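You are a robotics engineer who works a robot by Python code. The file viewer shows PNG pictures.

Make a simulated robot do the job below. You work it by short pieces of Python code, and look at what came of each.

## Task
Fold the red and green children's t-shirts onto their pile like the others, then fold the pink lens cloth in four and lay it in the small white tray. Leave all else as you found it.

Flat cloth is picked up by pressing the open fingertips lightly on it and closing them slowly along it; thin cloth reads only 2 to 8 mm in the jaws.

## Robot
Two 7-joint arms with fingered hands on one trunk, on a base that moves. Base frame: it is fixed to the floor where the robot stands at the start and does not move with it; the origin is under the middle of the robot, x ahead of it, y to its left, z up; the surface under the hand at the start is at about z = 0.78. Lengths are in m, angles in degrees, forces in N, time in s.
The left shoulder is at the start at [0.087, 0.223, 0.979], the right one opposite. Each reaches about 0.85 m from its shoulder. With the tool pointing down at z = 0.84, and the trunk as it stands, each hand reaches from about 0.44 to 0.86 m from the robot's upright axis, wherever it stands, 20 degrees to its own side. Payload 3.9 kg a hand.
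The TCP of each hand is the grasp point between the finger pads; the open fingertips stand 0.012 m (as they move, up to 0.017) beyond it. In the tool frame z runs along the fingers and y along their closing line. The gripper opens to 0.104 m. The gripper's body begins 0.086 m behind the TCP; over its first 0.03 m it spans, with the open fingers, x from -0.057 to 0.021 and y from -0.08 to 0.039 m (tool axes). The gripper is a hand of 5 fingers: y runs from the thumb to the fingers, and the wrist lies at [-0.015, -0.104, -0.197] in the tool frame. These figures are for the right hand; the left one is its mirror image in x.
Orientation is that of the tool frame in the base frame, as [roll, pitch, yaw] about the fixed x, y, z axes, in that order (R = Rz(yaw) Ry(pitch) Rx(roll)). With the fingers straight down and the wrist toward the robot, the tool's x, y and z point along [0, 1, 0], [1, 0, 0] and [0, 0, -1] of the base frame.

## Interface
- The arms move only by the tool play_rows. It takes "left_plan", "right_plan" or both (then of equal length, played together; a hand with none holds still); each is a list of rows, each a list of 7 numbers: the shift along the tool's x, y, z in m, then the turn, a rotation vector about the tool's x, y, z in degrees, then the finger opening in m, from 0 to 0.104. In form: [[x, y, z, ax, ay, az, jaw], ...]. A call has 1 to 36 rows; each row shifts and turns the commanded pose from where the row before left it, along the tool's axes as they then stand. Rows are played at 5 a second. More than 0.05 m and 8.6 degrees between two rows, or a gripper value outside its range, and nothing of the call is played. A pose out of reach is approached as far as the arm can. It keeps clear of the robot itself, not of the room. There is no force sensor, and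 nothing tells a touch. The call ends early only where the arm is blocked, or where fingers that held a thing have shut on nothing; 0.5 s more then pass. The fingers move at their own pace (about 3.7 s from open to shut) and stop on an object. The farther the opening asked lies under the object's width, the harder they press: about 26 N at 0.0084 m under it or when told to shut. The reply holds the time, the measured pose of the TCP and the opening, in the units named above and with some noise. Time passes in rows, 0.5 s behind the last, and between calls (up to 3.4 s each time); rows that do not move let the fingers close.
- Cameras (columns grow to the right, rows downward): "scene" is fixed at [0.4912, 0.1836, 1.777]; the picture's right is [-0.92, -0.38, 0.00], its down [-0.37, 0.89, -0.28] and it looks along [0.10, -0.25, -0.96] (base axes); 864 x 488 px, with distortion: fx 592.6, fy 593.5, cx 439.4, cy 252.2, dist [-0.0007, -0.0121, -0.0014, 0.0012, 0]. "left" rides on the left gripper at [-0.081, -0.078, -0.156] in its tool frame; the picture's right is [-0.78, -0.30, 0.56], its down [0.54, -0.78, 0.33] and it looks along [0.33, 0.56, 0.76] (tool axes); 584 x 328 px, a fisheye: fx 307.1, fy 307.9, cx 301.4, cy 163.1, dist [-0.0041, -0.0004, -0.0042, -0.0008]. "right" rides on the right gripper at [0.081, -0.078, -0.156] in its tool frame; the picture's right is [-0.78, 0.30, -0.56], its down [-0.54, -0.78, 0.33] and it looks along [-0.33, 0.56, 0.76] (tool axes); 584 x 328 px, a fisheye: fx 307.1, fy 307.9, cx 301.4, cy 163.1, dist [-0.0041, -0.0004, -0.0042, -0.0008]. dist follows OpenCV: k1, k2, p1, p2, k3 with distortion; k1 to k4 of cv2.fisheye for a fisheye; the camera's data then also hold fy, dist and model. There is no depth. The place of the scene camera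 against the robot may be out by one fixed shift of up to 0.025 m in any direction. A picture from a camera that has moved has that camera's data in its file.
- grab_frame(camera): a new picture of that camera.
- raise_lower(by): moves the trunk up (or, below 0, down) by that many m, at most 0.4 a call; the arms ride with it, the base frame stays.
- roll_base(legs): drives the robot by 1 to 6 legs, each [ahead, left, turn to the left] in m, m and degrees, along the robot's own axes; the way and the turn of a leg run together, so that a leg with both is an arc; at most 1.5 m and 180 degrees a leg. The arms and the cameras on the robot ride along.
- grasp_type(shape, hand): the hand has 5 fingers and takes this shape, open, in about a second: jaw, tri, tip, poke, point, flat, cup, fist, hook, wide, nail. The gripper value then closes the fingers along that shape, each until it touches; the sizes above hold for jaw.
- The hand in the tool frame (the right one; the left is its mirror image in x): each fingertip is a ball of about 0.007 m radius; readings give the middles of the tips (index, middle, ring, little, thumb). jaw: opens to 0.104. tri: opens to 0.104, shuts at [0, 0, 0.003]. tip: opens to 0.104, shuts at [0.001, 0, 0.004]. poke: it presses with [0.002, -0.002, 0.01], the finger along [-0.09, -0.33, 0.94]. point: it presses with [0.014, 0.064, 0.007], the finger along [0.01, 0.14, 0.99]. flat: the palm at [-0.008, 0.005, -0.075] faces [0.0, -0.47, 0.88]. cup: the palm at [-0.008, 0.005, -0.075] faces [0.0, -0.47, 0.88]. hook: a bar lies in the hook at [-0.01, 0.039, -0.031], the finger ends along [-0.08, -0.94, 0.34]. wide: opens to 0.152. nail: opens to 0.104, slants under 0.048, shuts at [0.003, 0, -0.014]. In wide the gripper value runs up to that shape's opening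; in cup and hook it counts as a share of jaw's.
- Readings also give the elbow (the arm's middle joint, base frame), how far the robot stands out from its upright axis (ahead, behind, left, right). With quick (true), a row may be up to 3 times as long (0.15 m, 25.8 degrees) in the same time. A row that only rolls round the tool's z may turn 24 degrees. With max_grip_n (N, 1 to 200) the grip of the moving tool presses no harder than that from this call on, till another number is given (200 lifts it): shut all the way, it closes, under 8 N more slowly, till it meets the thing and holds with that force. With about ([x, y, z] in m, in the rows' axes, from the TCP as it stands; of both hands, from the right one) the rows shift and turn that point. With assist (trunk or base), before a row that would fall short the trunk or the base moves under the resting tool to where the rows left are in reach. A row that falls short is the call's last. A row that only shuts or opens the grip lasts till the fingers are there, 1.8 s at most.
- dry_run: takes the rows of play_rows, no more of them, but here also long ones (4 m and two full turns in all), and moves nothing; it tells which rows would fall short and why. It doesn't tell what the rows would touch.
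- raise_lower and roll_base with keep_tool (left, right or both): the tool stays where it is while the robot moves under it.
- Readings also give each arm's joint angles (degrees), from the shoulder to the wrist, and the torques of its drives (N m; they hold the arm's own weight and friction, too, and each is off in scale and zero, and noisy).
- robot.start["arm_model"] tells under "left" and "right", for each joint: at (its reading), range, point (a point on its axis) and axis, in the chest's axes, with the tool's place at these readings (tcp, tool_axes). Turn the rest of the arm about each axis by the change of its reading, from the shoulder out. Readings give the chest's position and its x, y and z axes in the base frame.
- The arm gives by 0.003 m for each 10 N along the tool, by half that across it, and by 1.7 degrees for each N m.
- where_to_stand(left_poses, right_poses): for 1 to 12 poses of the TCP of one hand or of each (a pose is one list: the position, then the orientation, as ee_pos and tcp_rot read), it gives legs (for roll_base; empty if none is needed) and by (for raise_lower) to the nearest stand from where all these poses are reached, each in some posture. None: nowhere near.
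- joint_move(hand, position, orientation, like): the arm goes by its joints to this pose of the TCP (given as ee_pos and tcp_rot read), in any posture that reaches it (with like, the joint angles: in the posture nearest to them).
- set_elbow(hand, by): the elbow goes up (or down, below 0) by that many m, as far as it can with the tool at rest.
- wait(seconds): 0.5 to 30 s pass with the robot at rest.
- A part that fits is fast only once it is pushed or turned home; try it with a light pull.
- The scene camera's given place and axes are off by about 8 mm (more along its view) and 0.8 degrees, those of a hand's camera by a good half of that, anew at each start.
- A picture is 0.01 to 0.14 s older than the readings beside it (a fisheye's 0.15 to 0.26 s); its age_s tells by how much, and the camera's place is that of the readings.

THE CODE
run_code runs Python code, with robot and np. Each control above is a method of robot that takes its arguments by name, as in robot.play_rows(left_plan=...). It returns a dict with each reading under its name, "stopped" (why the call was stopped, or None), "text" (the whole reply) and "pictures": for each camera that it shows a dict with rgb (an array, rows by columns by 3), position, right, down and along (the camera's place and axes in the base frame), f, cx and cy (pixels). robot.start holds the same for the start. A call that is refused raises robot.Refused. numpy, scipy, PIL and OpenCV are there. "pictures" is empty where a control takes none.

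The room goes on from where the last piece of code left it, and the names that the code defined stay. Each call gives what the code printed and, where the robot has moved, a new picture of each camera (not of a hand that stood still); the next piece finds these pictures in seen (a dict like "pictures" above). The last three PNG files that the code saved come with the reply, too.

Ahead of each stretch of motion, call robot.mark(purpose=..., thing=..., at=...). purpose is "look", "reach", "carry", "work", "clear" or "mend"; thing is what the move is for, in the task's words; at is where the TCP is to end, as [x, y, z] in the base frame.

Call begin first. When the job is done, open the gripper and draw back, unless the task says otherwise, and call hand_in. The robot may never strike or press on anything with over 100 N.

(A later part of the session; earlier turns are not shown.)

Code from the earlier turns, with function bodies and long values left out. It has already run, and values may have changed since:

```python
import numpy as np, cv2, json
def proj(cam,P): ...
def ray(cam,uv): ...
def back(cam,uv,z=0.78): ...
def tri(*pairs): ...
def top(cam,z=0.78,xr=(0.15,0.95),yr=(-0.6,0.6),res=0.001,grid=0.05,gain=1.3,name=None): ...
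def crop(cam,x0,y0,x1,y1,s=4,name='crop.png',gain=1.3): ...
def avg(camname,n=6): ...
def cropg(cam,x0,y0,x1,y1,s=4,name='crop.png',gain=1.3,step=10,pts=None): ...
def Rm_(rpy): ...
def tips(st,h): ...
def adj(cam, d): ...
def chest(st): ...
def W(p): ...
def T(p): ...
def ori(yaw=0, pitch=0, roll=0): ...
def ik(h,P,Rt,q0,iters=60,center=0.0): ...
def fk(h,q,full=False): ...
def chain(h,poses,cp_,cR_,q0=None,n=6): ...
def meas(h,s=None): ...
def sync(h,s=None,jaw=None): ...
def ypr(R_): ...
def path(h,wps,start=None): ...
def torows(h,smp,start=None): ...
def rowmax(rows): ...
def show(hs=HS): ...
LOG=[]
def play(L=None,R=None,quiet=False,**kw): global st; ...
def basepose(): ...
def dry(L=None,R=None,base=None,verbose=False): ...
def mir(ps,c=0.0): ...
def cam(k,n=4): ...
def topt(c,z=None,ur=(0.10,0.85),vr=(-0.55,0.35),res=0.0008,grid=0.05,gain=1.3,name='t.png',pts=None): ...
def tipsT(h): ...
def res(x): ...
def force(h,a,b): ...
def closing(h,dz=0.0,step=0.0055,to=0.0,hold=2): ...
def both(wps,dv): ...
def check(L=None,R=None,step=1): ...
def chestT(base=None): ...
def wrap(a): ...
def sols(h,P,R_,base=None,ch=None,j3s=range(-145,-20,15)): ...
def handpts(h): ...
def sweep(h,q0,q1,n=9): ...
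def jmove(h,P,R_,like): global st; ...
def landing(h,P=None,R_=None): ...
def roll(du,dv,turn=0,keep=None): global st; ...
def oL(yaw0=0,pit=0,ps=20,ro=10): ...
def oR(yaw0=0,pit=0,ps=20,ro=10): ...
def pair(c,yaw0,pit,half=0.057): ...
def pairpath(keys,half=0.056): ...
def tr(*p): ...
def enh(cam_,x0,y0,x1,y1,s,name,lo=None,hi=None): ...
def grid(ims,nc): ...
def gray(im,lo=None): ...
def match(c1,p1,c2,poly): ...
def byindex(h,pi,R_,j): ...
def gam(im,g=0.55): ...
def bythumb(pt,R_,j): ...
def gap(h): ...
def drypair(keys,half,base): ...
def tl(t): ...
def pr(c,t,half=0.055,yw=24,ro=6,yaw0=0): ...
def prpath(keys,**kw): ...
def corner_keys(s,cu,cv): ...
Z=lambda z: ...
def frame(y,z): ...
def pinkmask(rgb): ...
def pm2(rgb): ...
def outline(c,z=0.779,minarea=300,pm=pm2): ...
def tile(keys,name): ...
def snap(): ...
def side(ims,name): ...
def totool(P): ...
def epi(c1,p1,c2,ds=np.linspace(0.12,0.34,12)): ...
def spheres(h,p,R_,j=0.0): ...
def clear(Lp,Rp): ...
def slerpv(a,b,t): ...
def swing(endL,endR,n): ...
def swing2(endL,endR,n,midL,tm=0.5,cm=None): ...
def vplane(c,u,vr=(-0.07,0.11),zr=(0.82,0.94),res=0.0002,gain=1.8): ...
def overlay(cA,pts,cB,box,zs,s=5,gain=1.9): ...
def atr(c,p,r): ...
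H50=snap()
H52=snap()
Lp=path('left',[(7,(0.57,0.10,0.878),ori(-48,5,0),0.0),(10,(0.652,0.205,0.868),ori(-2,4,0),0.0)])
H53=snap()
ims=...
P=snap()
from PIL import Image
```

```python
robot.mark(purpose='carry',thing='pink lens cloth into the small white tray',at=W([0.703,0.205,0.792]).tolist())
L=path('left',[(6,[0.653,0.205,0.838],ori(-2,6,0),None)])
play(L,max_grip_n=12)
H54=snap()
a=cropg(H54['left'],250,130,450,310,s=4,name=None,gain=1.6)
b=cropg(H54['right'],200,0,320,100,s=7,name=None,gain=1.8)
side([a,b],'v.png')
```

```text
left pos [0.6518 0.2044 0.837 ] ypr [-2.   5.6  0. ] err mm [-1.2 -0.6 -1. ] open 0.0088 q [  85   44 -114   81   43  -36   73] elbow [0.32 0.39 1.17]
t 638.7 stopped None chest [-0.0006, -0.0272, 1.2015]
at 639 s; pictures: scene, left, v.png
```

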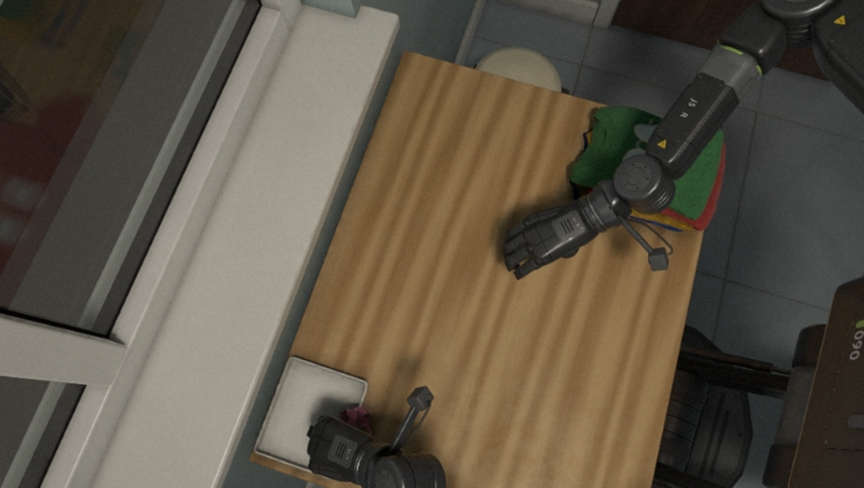

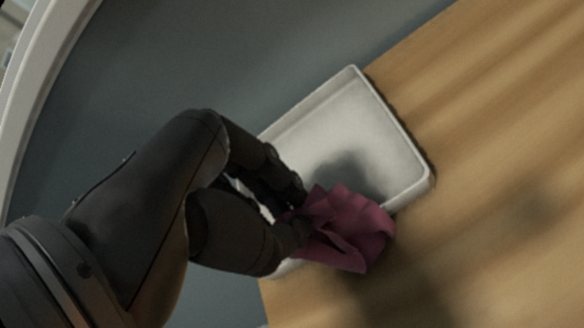

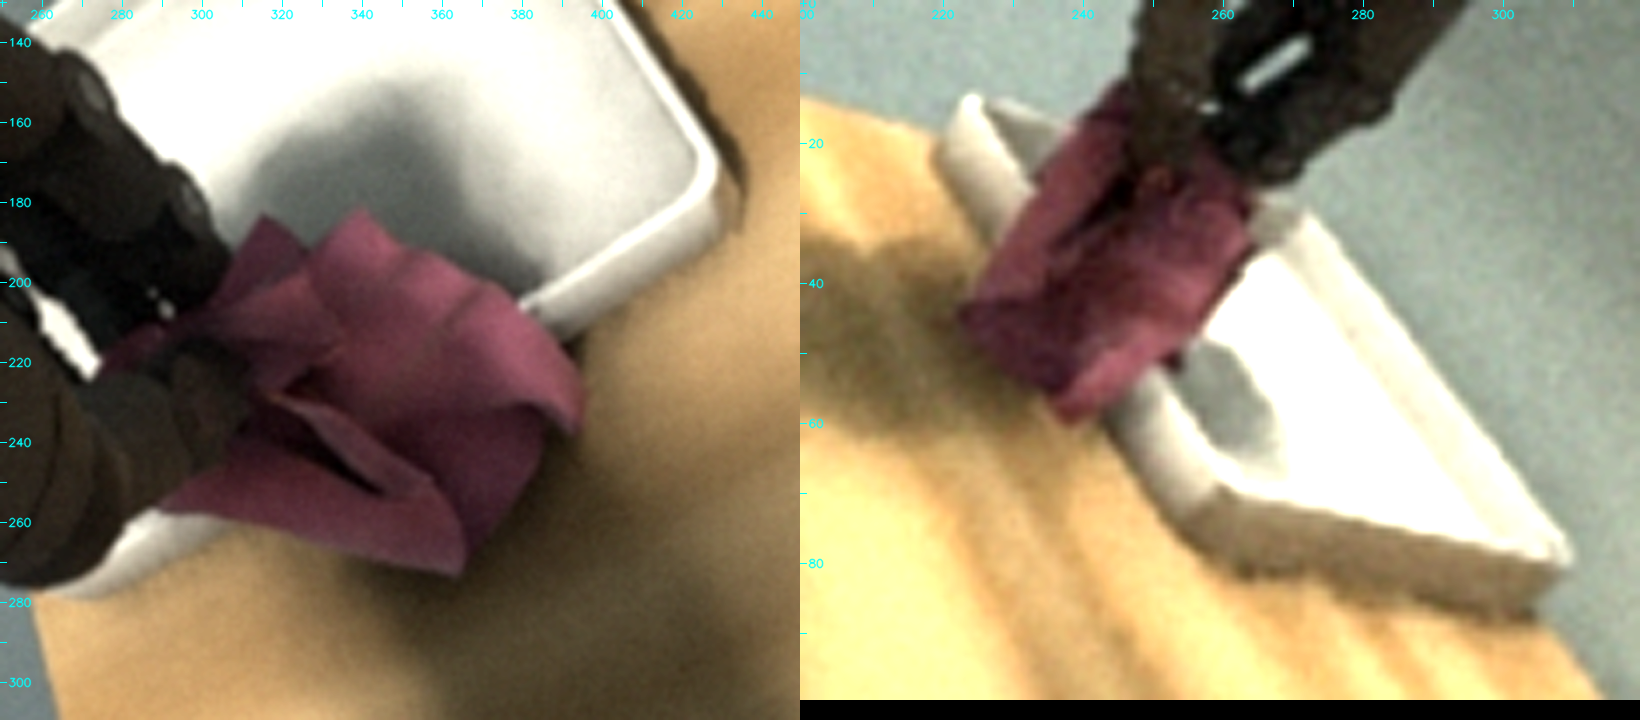

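```python
L=path('left',[(4,[0.660,0.205,0.828],ori(-2,22,0),None),(4,[0.673,0.205,0.815],ori(-2,30,0),None)])
check(L)
play(L,max_grip_n=12)
H55=snap()
a=cropg(H55['left'],250,130,450,310,s=4,name=None,gain=1.6)
b=cropg(H55['right'],200,0,320,100,s=7,name=None,gain=1.8)
side([a,b],'v.png')
```

```text
dry: every row is in reach
left pos [0.6718 0.204  0.8132] ypr [-2.1 30.  -0.1] err mm [-1.2 -1.  -1.8] open 0.0088 q [ 64  46 -97  81 -16 -39 109] elbow [0.28 0.4  1.09]
t 640.8 stopped None chest [-0.0008, -0.0272, 1.202]
at 641 s; pictures: scene, left, v.png
```

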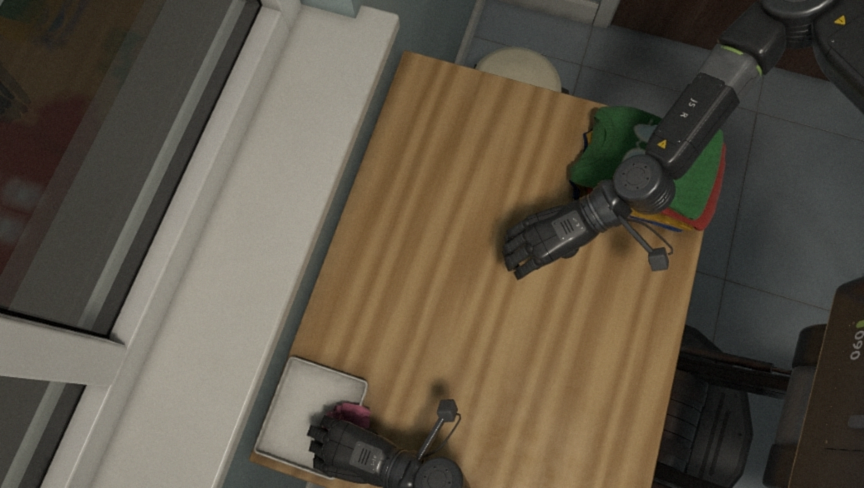

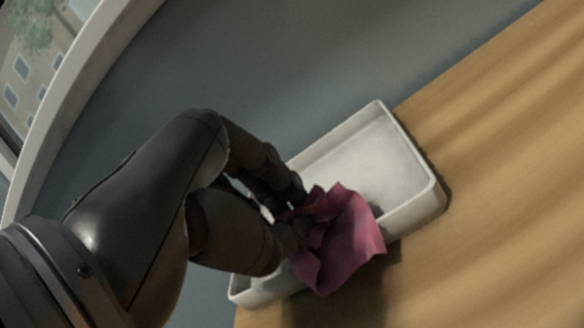

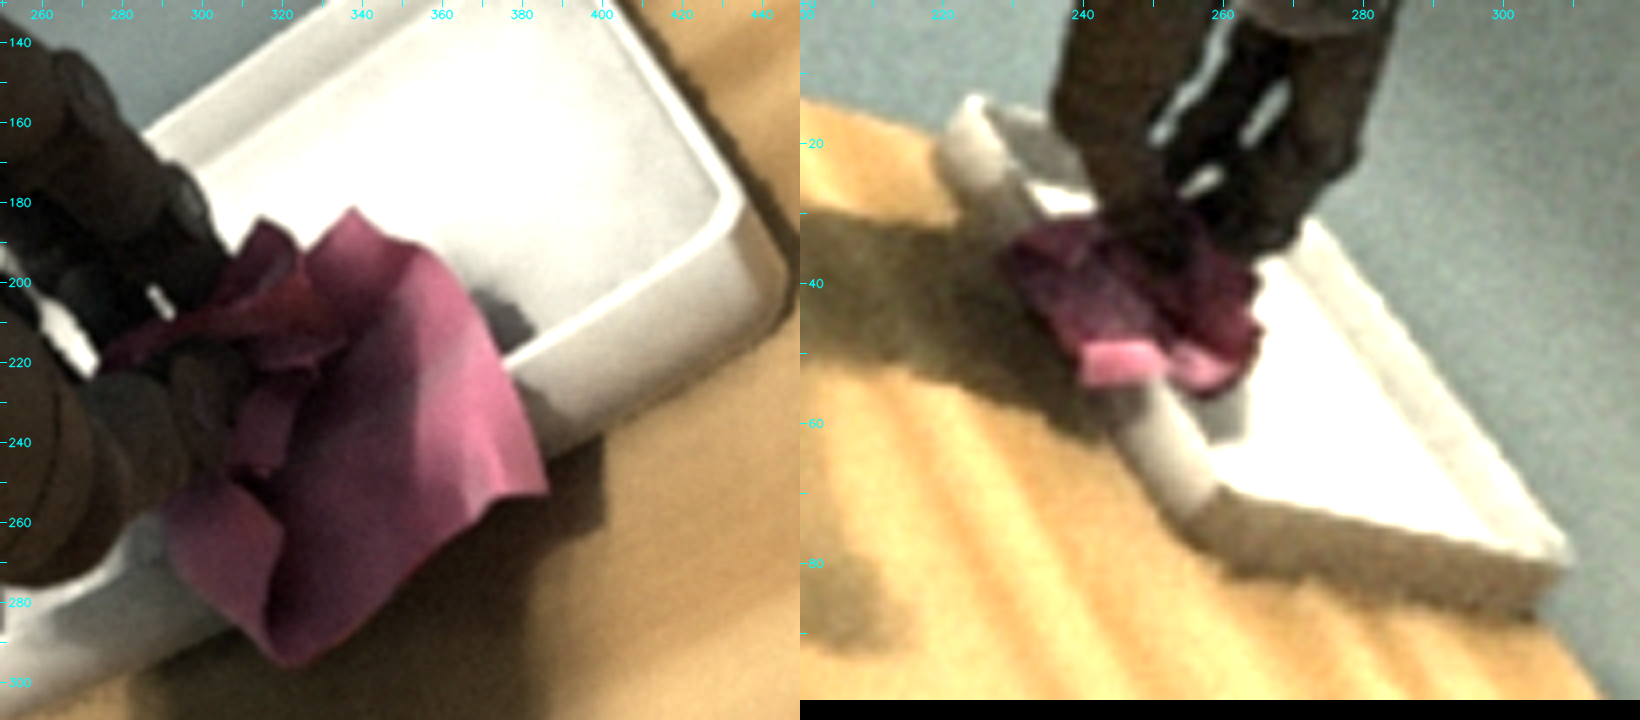

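```python
def avg(cam,n=8):
    ims=[robot.grab_frame(camera=cam)['pictures'][cam] for i in range(n)]
    c=dict(ims[-1]); c['rgb']=np.mean([i['rgb'].astype(float) for i in ims],0).round().astype(np.uint8); return c
A55={k:avg(k) for k in ['scene','left','right']}
def gcrop(cam,x0,y0,x1,y1,s,g=0.6,gain=1.2):
    c=dict(cam); c['rgb']=(255*(cam['rgb']/255.)**g).astype(np.uint8); return cropg(c,x0,y0,x1,y1,s=s,name=None,gain=gain)
a=gcrop(A55['scene'],295,380,385,470,9)
b=gcrop(A55['right'],220,10,290,75,12)
side([a,b],'v.png')
Image.fromarray(gcrop(A55['left'],250,160,410,310,6)).save('w.png')
```

```text
at 641 s; pictures: v.png, w.png
```

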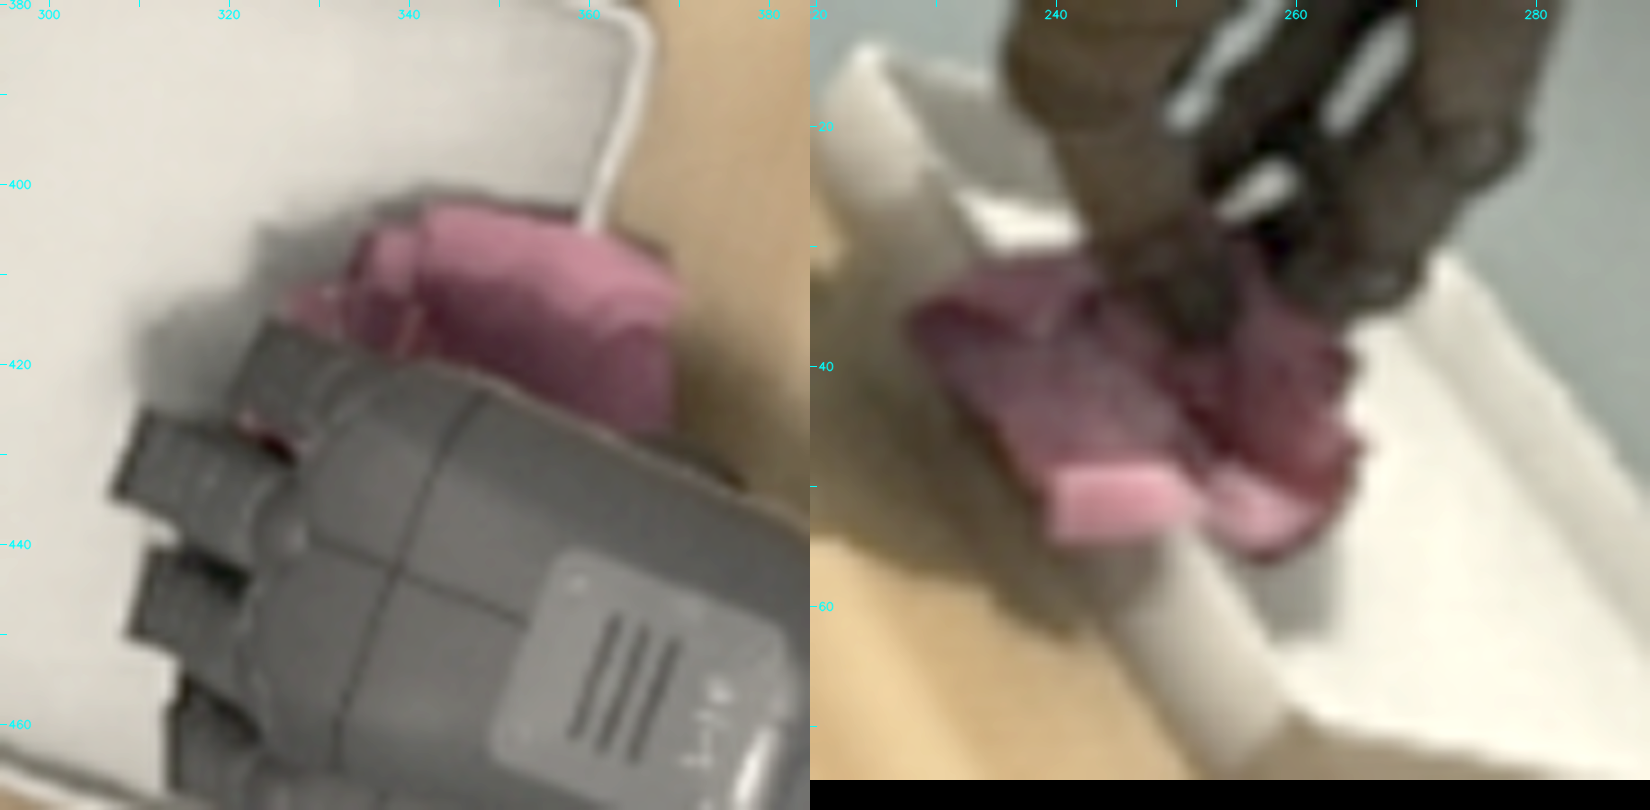

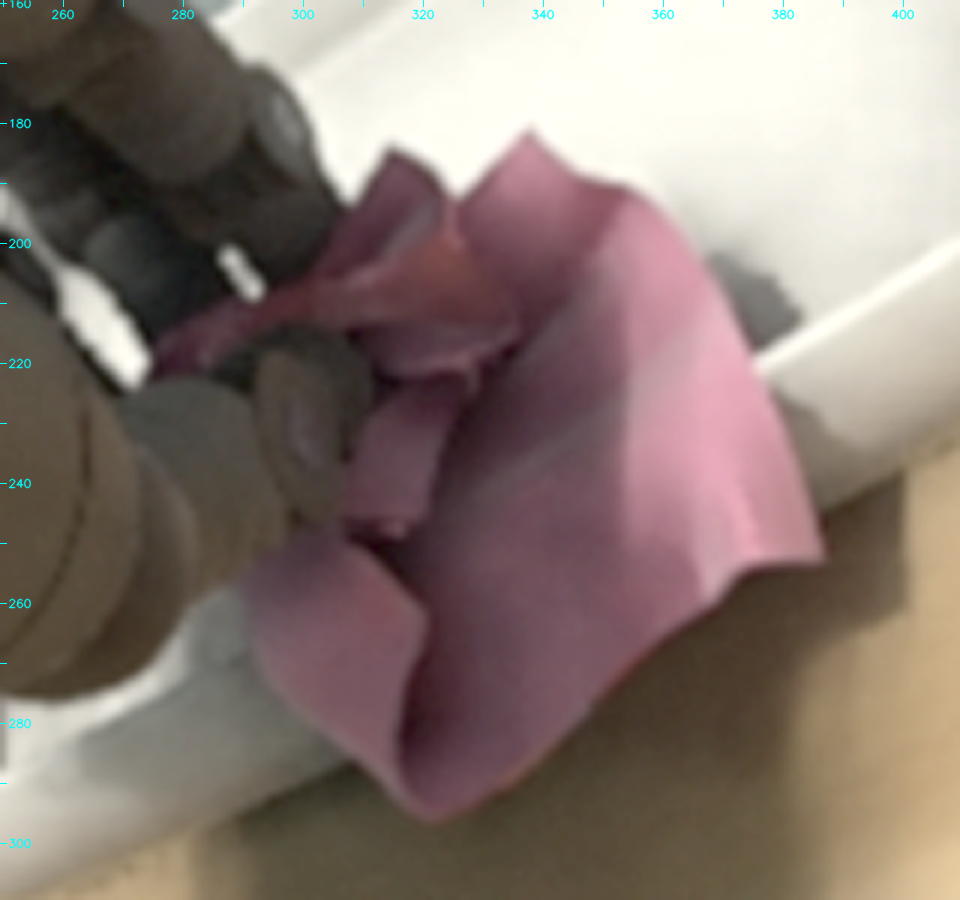

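```python
def overlay(cam,x0,y0,x1,y1,s,pts,g=0.6,gain=1.2):
    im=gcrop(cam,x0,y0,x1,y1,s,g,gain).copy()
    uv=proj(cam,W(np.array(pts)))
    for p,q in zip(pts,uv):
        c=(int((q[0]-x0+0.5)*s),int((q[1]-y0+0.5)*s)); cv2.circle(im,c,2,(0,120,255),-1)
        cv2.putText(im,'%d,%d'%(round(p[0]*100),round(p[1]*100)),(c[0]+3,c[1]-3),0,0.33,(0,90,255),1,cv2.LINE_AA)
    return im
pts=[[u,v,0.782] for u in (0.66,0.68,0.70,0.72,0.74) for v in (0.15,0.18,0.21,0.24)]
a=overlay(A55['scene'],295,380,385,470,9,pts)
b=overlay(A55['right'],220,10,290,75,12,pts)
side([a,b],'v.png')
Image.fromarray(overlay(A55['left'],230,140,420,310,6,pts)).save('w.png')
print(tipsT('left'))
```

```text
[[0.68109293 0.19768153 0.81498919]
 [0.68328711 0.21461366 0.81563631]
 [0.67916017 0.23017764 0.81694052]
 [0.67351583 0.2457126  0.8270695 ]
 [0.66805559 0.20375523 0.81033109]]
at 641 s; pictures: v.png, w.png
```

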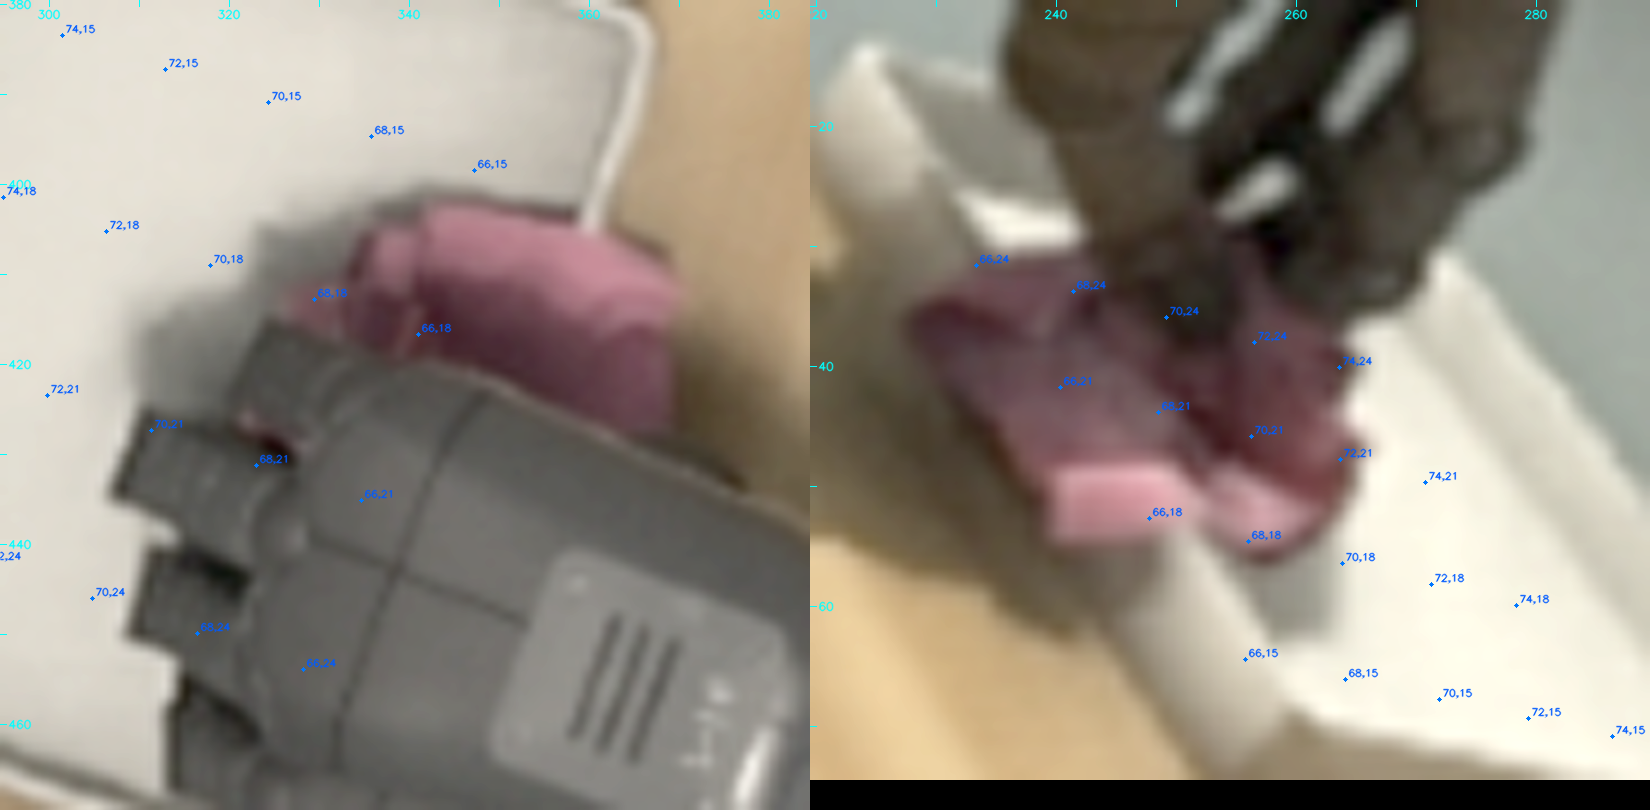

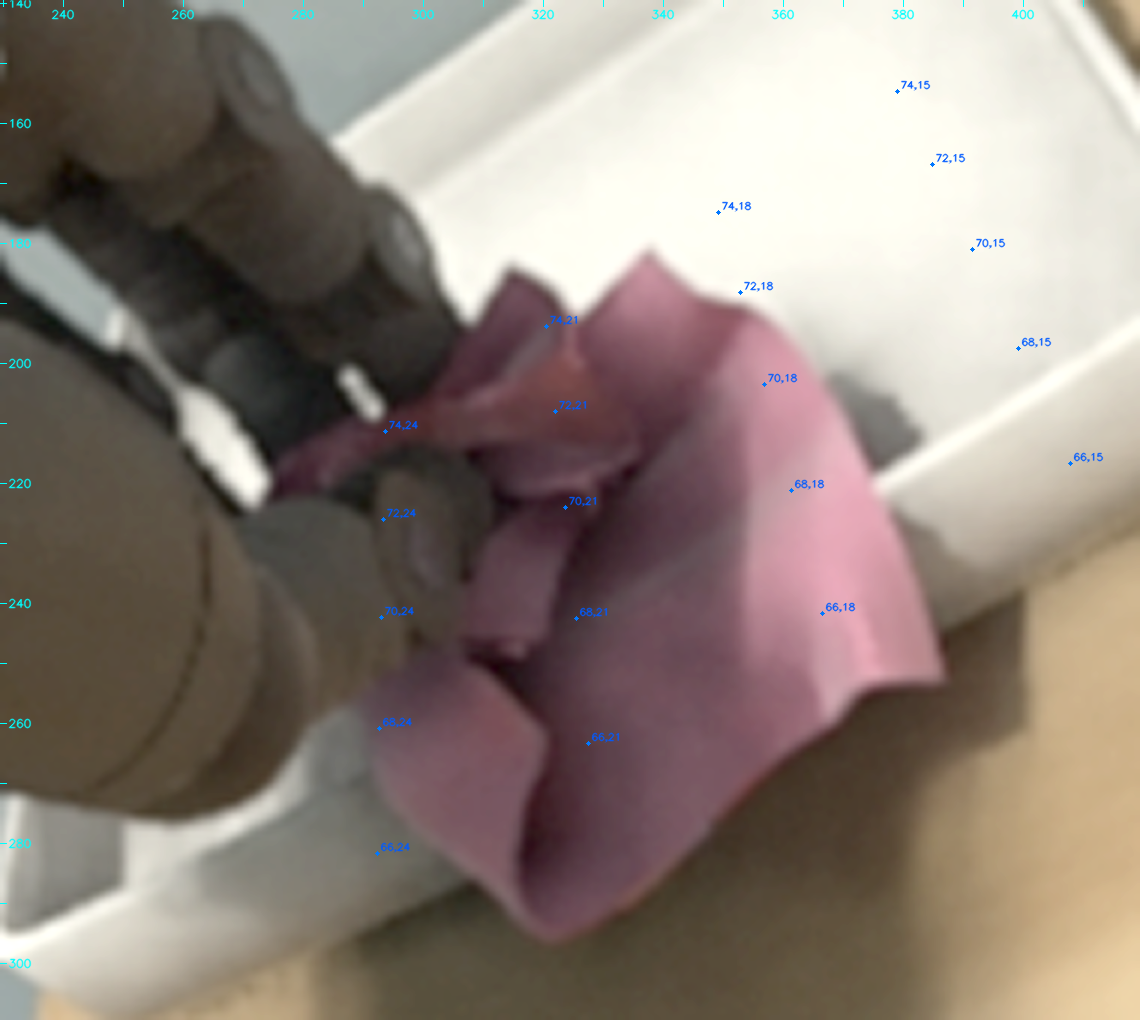

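```python
ks=[k for k in globals() if k.startswith('H') and k[1:].isdigit()]
ks=sorted(ks,key=lambda k:int(k[1:])); print(ks)
ims=[]
for k in ks[-10:-1]:
    c=globals()[k]
    if isinstance(c,dict) and 'left' in c:
        im=c['left']['rgb'][110:320,230:470]; im=cv2.resize((255*(im/255.)**0.6*1.15).clip(0,255).astype(np.uint8),None,fx=2.3,fy=2.3,interpolation=cv2.INTER_CUBIC)
        cv2.putText(im,k,(5,20),0,0.7,(0,255,255),2); ims.append(im)
while len(ims)%3: ims.append(ims[0]*0)
Image.fromarray(np.vstack([np.hstack(ims[i:i+3]) for i in range(0,len(ims),3)])).save('v.png')
```

```text
['H0', 'H1', 'H2', 'H3', 'H4', 'H5', 'H6', 'H7', 'H8', 'H9', 'H10', 'H11', 'H12', 'H13', 'H14', 'H15', 'H16', 'H17', 'H18', 'H19', 'H20', 'H21', 'H22', 'H23', 'H24', 'H25', 'H26', 'H27', 'H28', 'H29', 'H30', 'H31', 'H32', 'H33', 'H34', 'H35', 'H36', 'H37', 'H38', 'H39', 'H40', 'H41', 'H42', 'H43', 'H44', 'H45', 'H46', 'H47', 'H48', 'H49', 'H50', 'H51', 'H52', 'H53', 'H54', 'H55']
at 641 s; pictures: v.png
```

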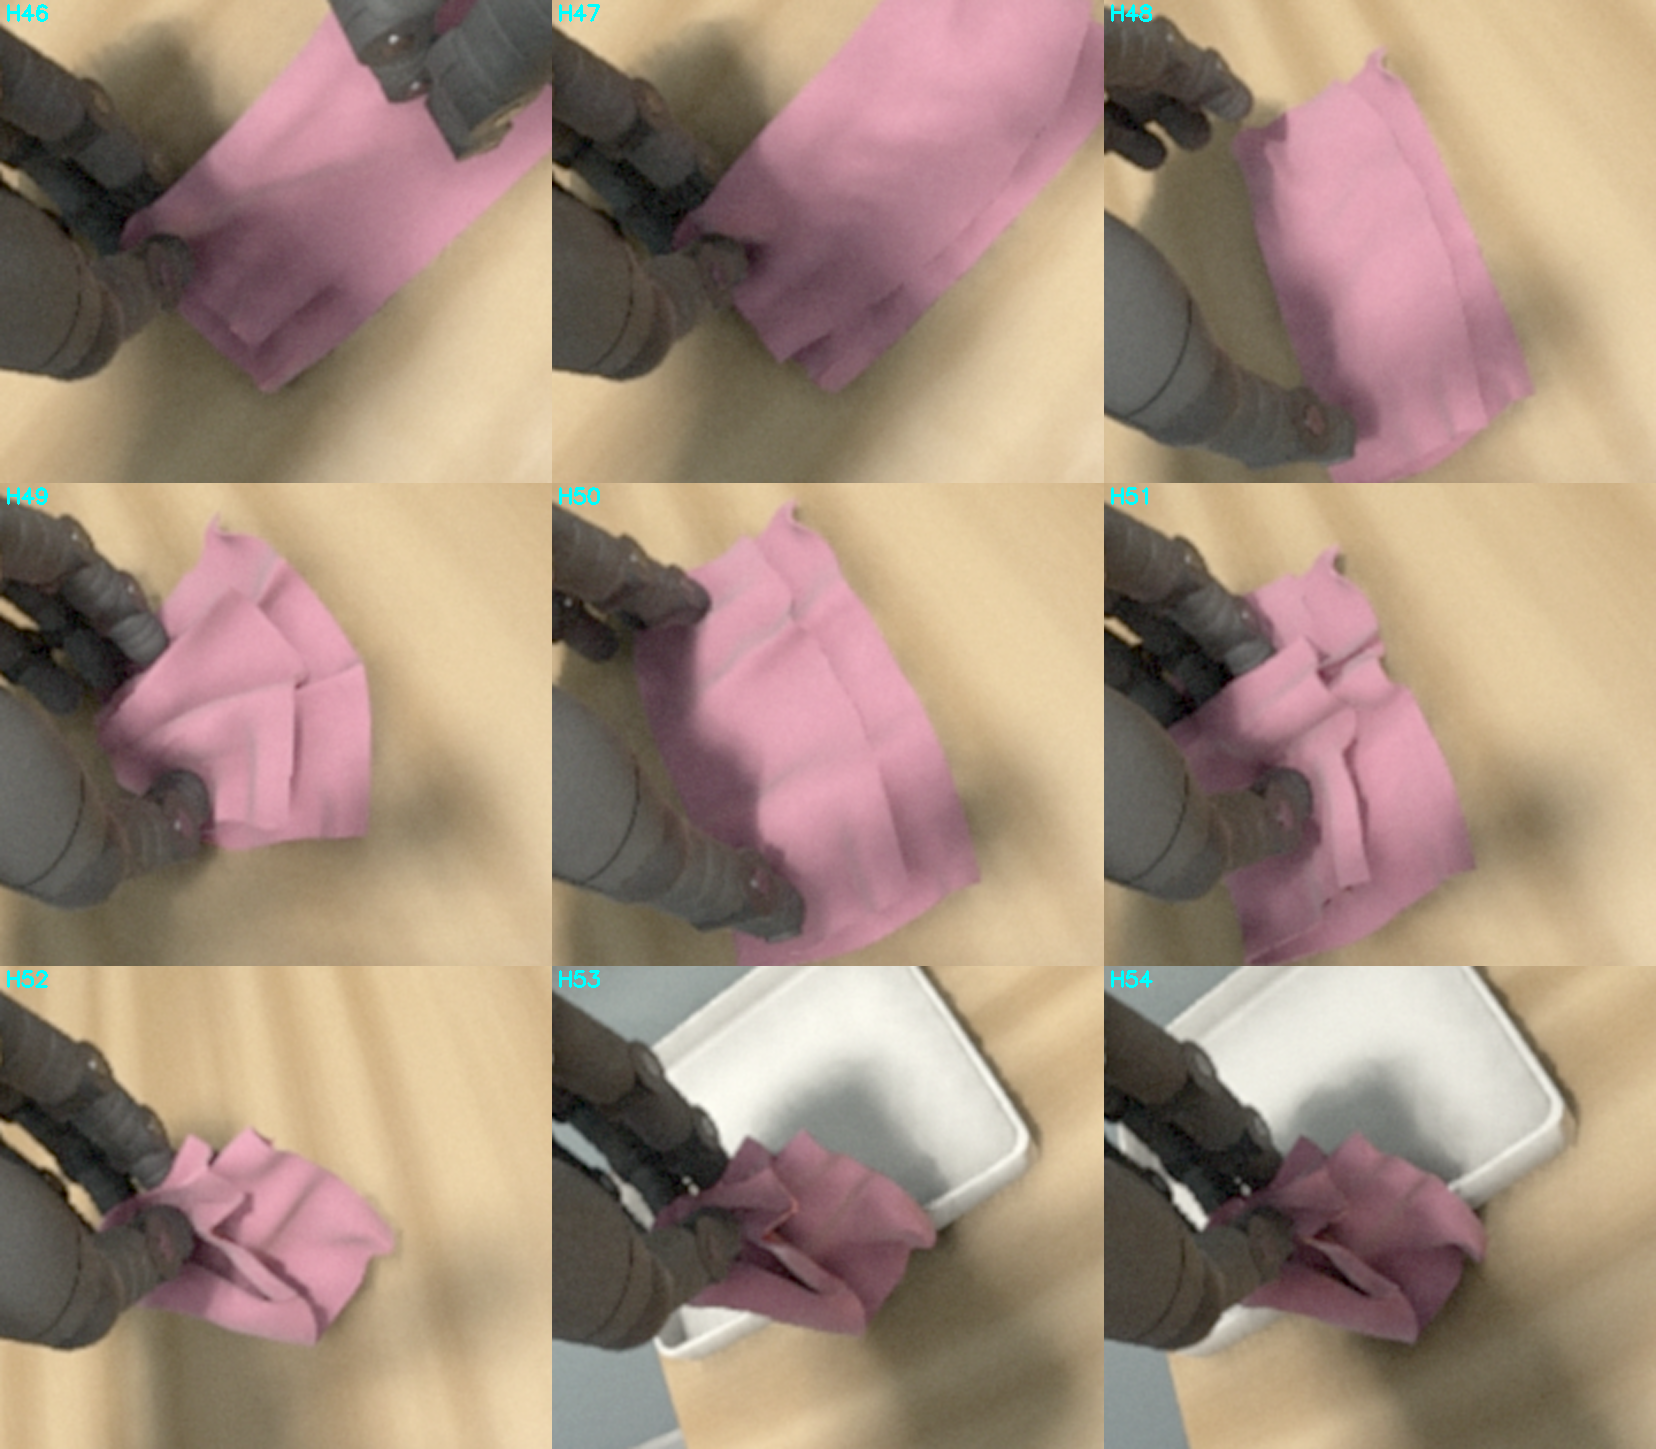

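```python
l,r,s=A55['left'],A55['right'],A55['scene']
print('tube end');tr((l,(321,295)),(r,(227.5,36)))
print('C');tr((l,(386,253)),(r,(239.5,54)));tr((l,(386,253)),(s,(370.5,412)))
print('peak2');tr((l,(338,181)),(r,(266,46.5)));tr((l,(338,181)),(s,(335,405)))
print('peak1');tr((l,(315,184)),(r,(265,39)));tr((l,(315,184)),(s,(326,412)))
print('sag');tr((l,(355,192)),(r,(258,56)));tr((l,(355,192)),(s,(342,403)))
print('rim corner');tr((l,(434,181)),(r,(259,69)));tr((l,(434,181)),(s,(366,383)))
for uv in [(376,222),(400,208),(425,193),(260,285),(245,292)]: print(uv,T(back(l,uv,0.797)))
```

```text
tube end
[0.6344 0.2161 0.7837] [[-0.4, 2.3], [0.8, 0.2]]
C
[0.6386 0.1703 0.7831] [[0.3, 5.2], [1.8, -0.1]]
[0.6128 0.1589 0.8149] [[1.1, -1.1], [0.0, 0.5]]
peak2
[0.6884 0.1777 0.8077] [[3.1, 7.0], [2.7, -1.2]]
[0.6671 0.1673 0.8265] [[3.6, -3.4], [-0.1, 1.8]]
peak1
[0.689  0.1908 0.8148] [[3.5, 7.3], [2.8, -1.4]]
[0.6763 0.1814 0.8282] [[3.5, -3.6], [0.0, 2.0]]
sag
[0.6879 0.1753 0.7891] [[4.8, 12.1], [4.8, -1.9]]
[0.6588 0.1615 0.8198] [[4.1, -3.8], [-0.1, 2.0]]
rim corner
[0.6513 0.1272 0.794 ] [[3.4, 10.8], [3.8, -1.1]]
[0.6343 0.1223 0.8163] [[6.9, -4.8], [-0.8, 2.4]]
(376, 222) [[0.65424728 0.16551081 0.797     ]]
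(400, 208) [[0.65356794 0.14961135 0.797     ]]
(425, 193) [[0.65273818 0.13337407 0.797     ]]
(260, 285) [[0.65548839 0.25614656 0.797     ]]
(245, 292) [[0.65594244 0.2711735  0.797     ]]
at 641 s; pictures: none, as the robot has not moved
```

```python
L=path('left',[(4,[0.698,0.206,0.819],ori(-2,35,0),None),(5,[0.693,0.206,0.800],ori(-2,24,0),None)])
check(L)
play(L,max_grip_n=12)
H56={k:avg(k,5) for k in ['scene','left','right']}
def tri3(A,name='v.png'):
    a=gcrop(A['scene'],265,365,385,470,7)
    b=gcrop(A['right'],215,5,315,90,9)
    side([a,b],name)
    Image.fromarray(gcrop(A['left'],230,120,440,328,5)).save('w.png')
tri3(H56)
```

```text
dry: every row is in reach
left pos [0.692  0.2052 0.7991] ypr [-2.1 23.9 -0.3] err mm [-1.  -0.8 -0.9] open 0.0088 q [  67   42 -100   72   -3  -32  102] elbow [0.3  0.38 1.09]
t 643.0 stopped None chest [-0.0006, -0.0272, 1.202]
at 643 s; pictures: scene, left, v.png, w.png
```

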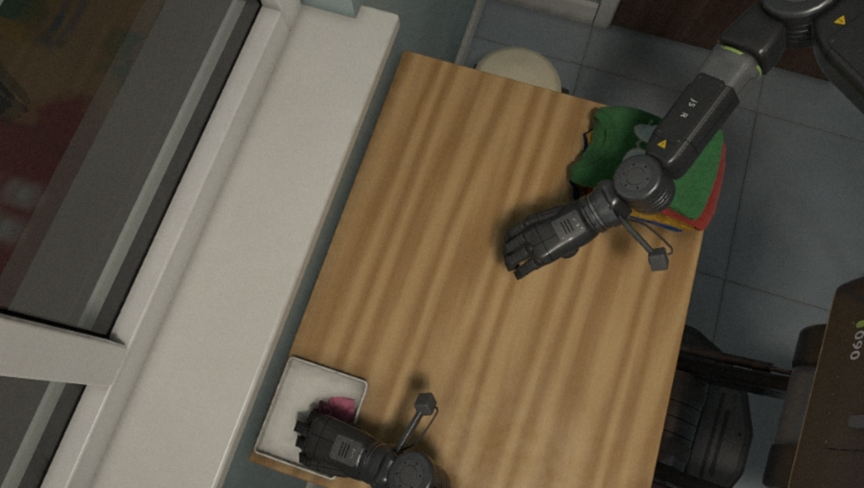

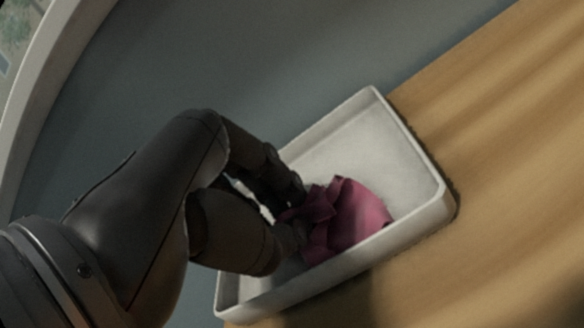

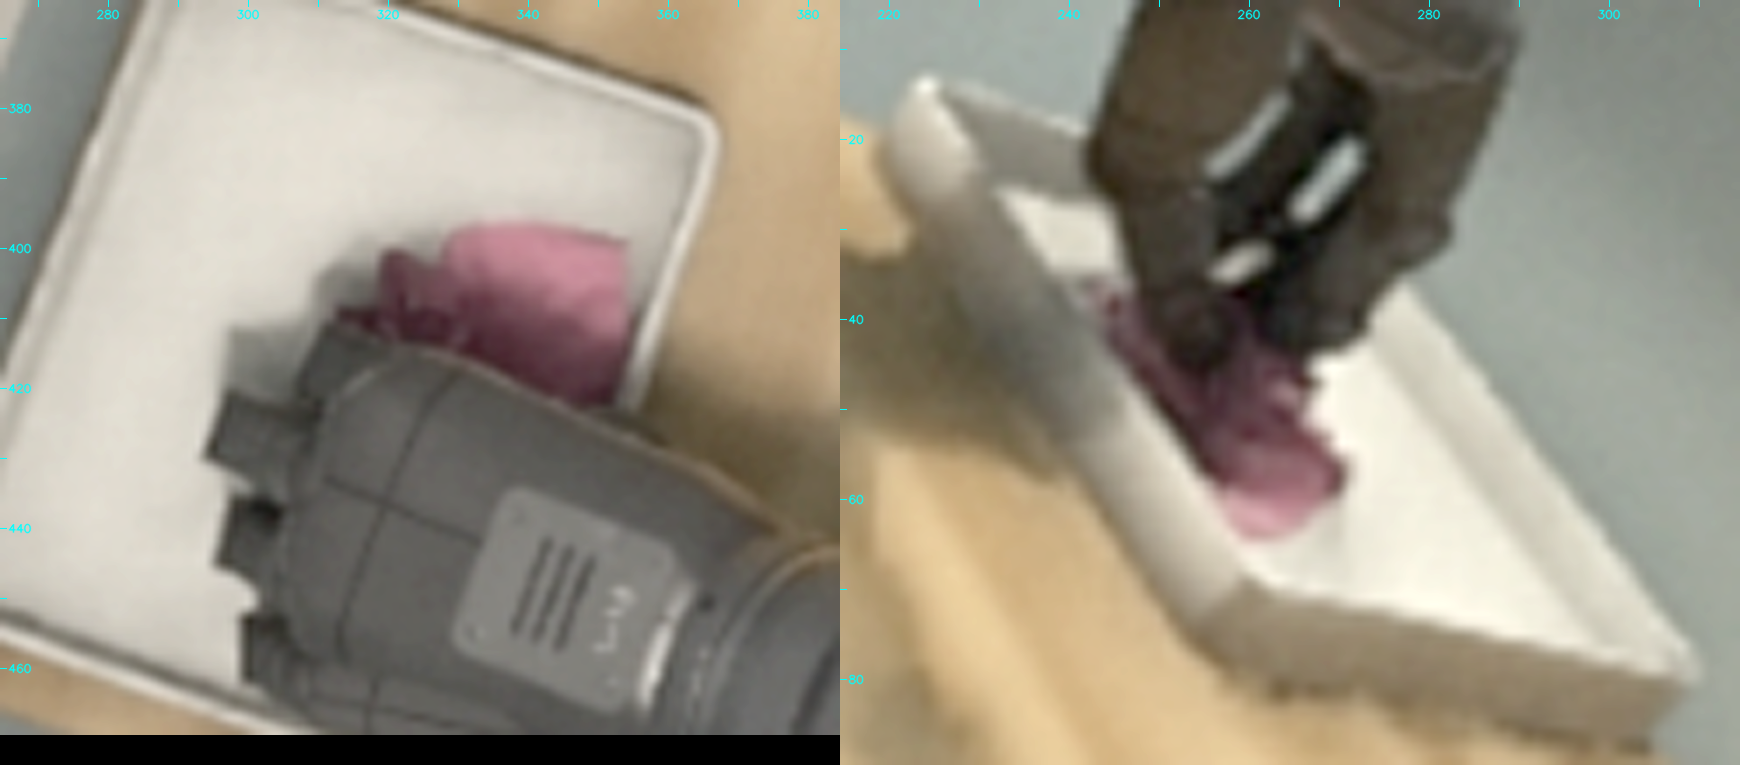

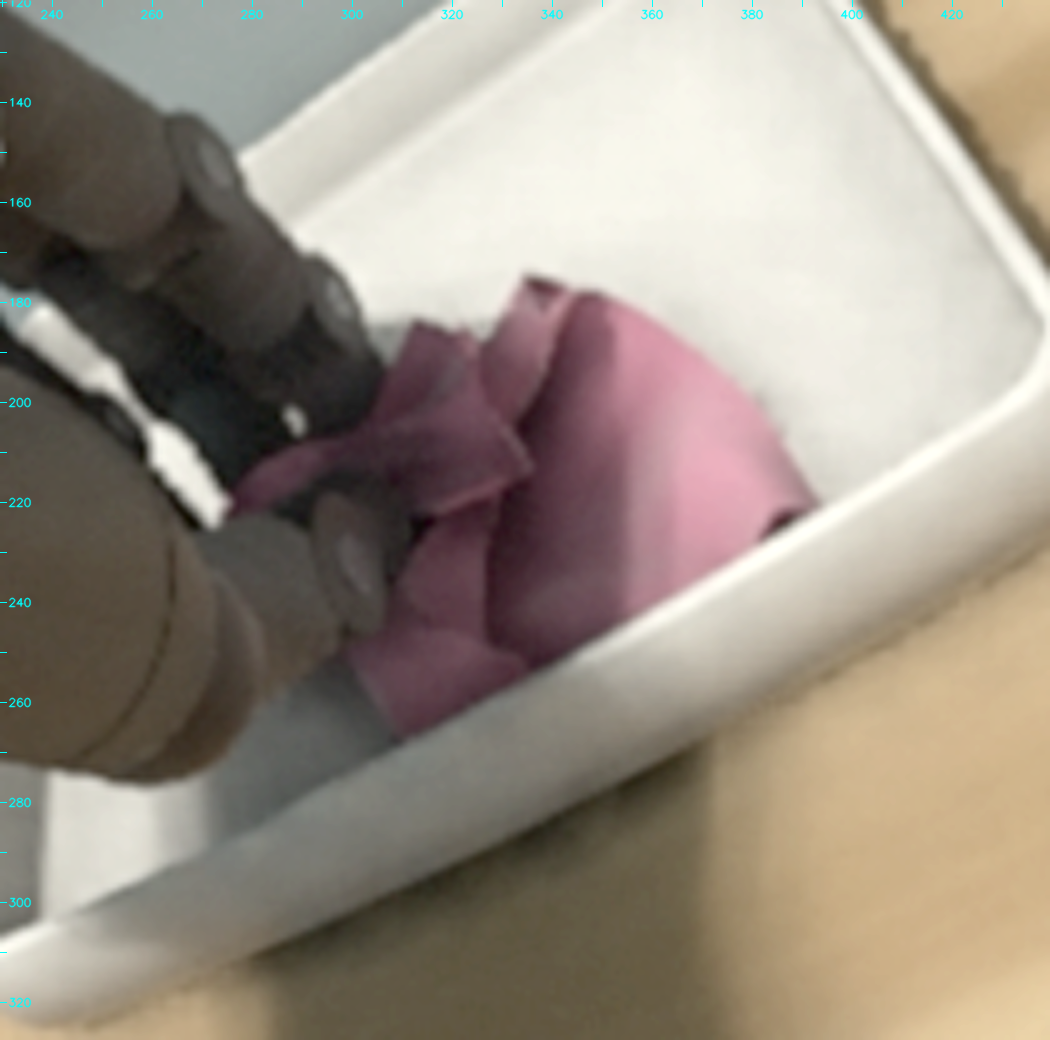

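```python
import warnings
for u in (0.35,0.45,0.55):
  for yaw in (-90,-70):
    print('u',u,'yaw',yaw)
    dry(L=[([0.62,0.22,0.88],ori(-10,10,0)),([u,0.25,0.85],ori(yaw,5,0)),([u,0.25,0.79],ori(yaw,1,0)),([u,0.30,0.82],ori(yaw,25,0)),([u,0.305,0.785],ori(yaw,45,0))])
side([robot.start['pictures']['left']['rgb'],H50['left']['rgb'],H52['left']['rgb']],'v.png')
print(robot.start['arm_model']['left'].keys() if isinstance(robot.start['arm_model']['left'],dict) else robot.start['arm_model']['left'])
```

```text
u 0.35 yaw -90
None | every row is in reach
u 0.35 yaw -70
None | every row is in reach
u 0.45 yaw -90
None | every row is in reach
u 0.45 yaw -70
None | every row is in reach
u 0.55 yaw -90
None | left hand would fall short: row 5 (row 5: joint 4 at its end (1 is at the shoulder); short by 0.037 m and 20.0 degrees; the last pose is in reach with the trunk moved by -0.2 m; with assist the robot looks for a place from which t
u 0.55 yaw -70
None | left hand would fall short: row 5 (row 5: the arm is stretched; short by 0.007 m and 3.0 degrees; the last pose is in reach with the trunk moved by -0.1 m; with assist the robot looks for a place from which the rows are in reach)
dict_keys(['at', 'range', 'point', 'axis', 'slides', 'tcp', 'tool_axes', 'A', 'P', 'K'])
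at 643 s; pictures: scene, v.png
```

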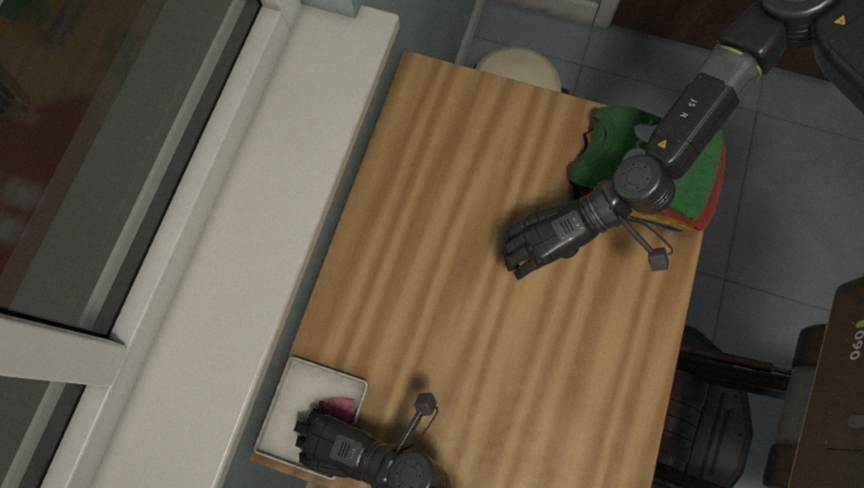

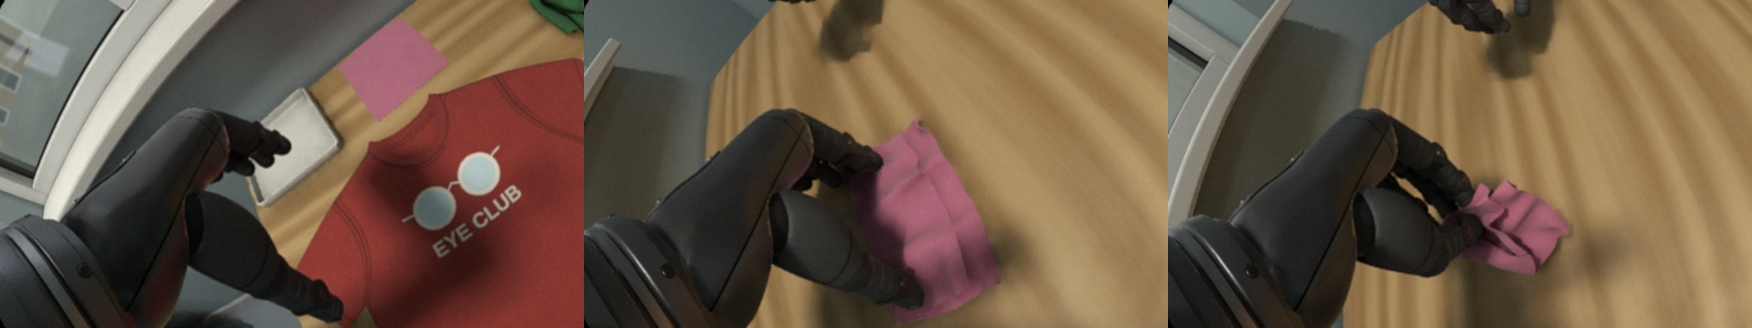

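```python
cands=[]
def walk(name,o,d=0):
    if isinstance(o,dict):
        if 'rgb' in o and 'position' in o: cands.append((name,o)); return
        if d<2:
            for k,v in o.items(): walk(name+'.'+str(k),v,d+1)
for k,v in list(globals().items()):
    if k not in('cands',): walk(k,v)
print(len(cands))
tp=np.array([[0.42,0.45,0.85],[0.35,0.60,0.92],[0.45,0.33,0.78]])
res=[]
for n,c in cands:
    if c['rgb'].shape[0]!=328: continue
    d=W(tp)-np.array(c['position']); al=d@np.array(c['along'])
    if (al<0.02).any(): continue
    uv=proj(c,W(tp))
    m=min(uv[:,0].min(),584-uv[:,0].max(),uv[:,1].min(),328-uv[:,1].max())
    res.append((m,n,c,uv))
res.sort(key=lambda x:-x[0]); print([(round(r[0]),r[1]) for r in res[:25]])
el=np.array([T(l['left_elbow']) for l in LOG if 'left_elbow' in l]) if any('left_elbow' in l for l in LOG) else None
print([k for k in LOG[-1].keys()])
if el is not None: print(np.round(el[np.argsort(-el[:,1])[:6]],2))
ims=[]
for m,n,c,uv in res[:18:3]:
    im=(255*(c['rgb']/255.)**0.7).astype(np.uint8).copy()
    for q in uv: cv2.circle(im,(int(q[0]),int(q[1])),4,(255,0,0),1)
    cv2.putText(im,n,(5,20),0,0.6,(0,255,255),1); ims.append(im)
while len(ims)%3: ims.append(ims[0]*0)
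Image.fromarray(np.vstack([np.hstack(ims[i:i+3]) for i in range(0,len(ims),3)])).save('v.png')
```

```text
277
[(73, 'G9.right'), (67, 'H8.right'), (66, 'G10.right'), (41, 'H12.right'), (25, 'G17.right'), (12, 'G4.right'), (11, 'G5.right'), (11, 'G6.right'), (-4, 'H31.left'), (-20, 'G16.right'), (-24, 'r_'), (-24, 'H9.right'), (-25, 'H32.left'), (-28, 'H43.right'), (-32, 'G20.left'), (-39, 'H10.right'), (-41, 'G18.right'), (-42, 'G23.left'), (-54, 'G23.right'), (-56, 'H13.right'), (-59, 'G3.right'), (-65, 'H20.left'), (-74, 'H47.right'), (-76, 'H33.left'), (-78, 'H19.left')]
['stopped', 'text', 't', 'left_ee_pos', 'left_tcp_rot', 'left_opening', 'left_shape', 'left_fingertips', 'left_joint angles', 'left_joint torques', 'left_elbow', 'right_ee_pos', 'right_tcp_rot', 'right_opening', 'right_shape', 'right_fingertips', 'right_joint angles', 'right_joint torques', 'right_elbow', "left joints allow a turn about the tool's z of", 'trunk travel left (down, up)', 'robot x, y, heading', 'stands out', 'chest position', 'chest axes']
[[ 0.16  0.5   1.17]
 [-0.05  0.49  1.25]
 [ 0.17  0.47  1.07]
 [ 0.17  0.47  1.07]
 [ 0.17  0.47  1.07]
 [ 0.17  0.47  1.07]]
at 643 s; pictures: v.png
```

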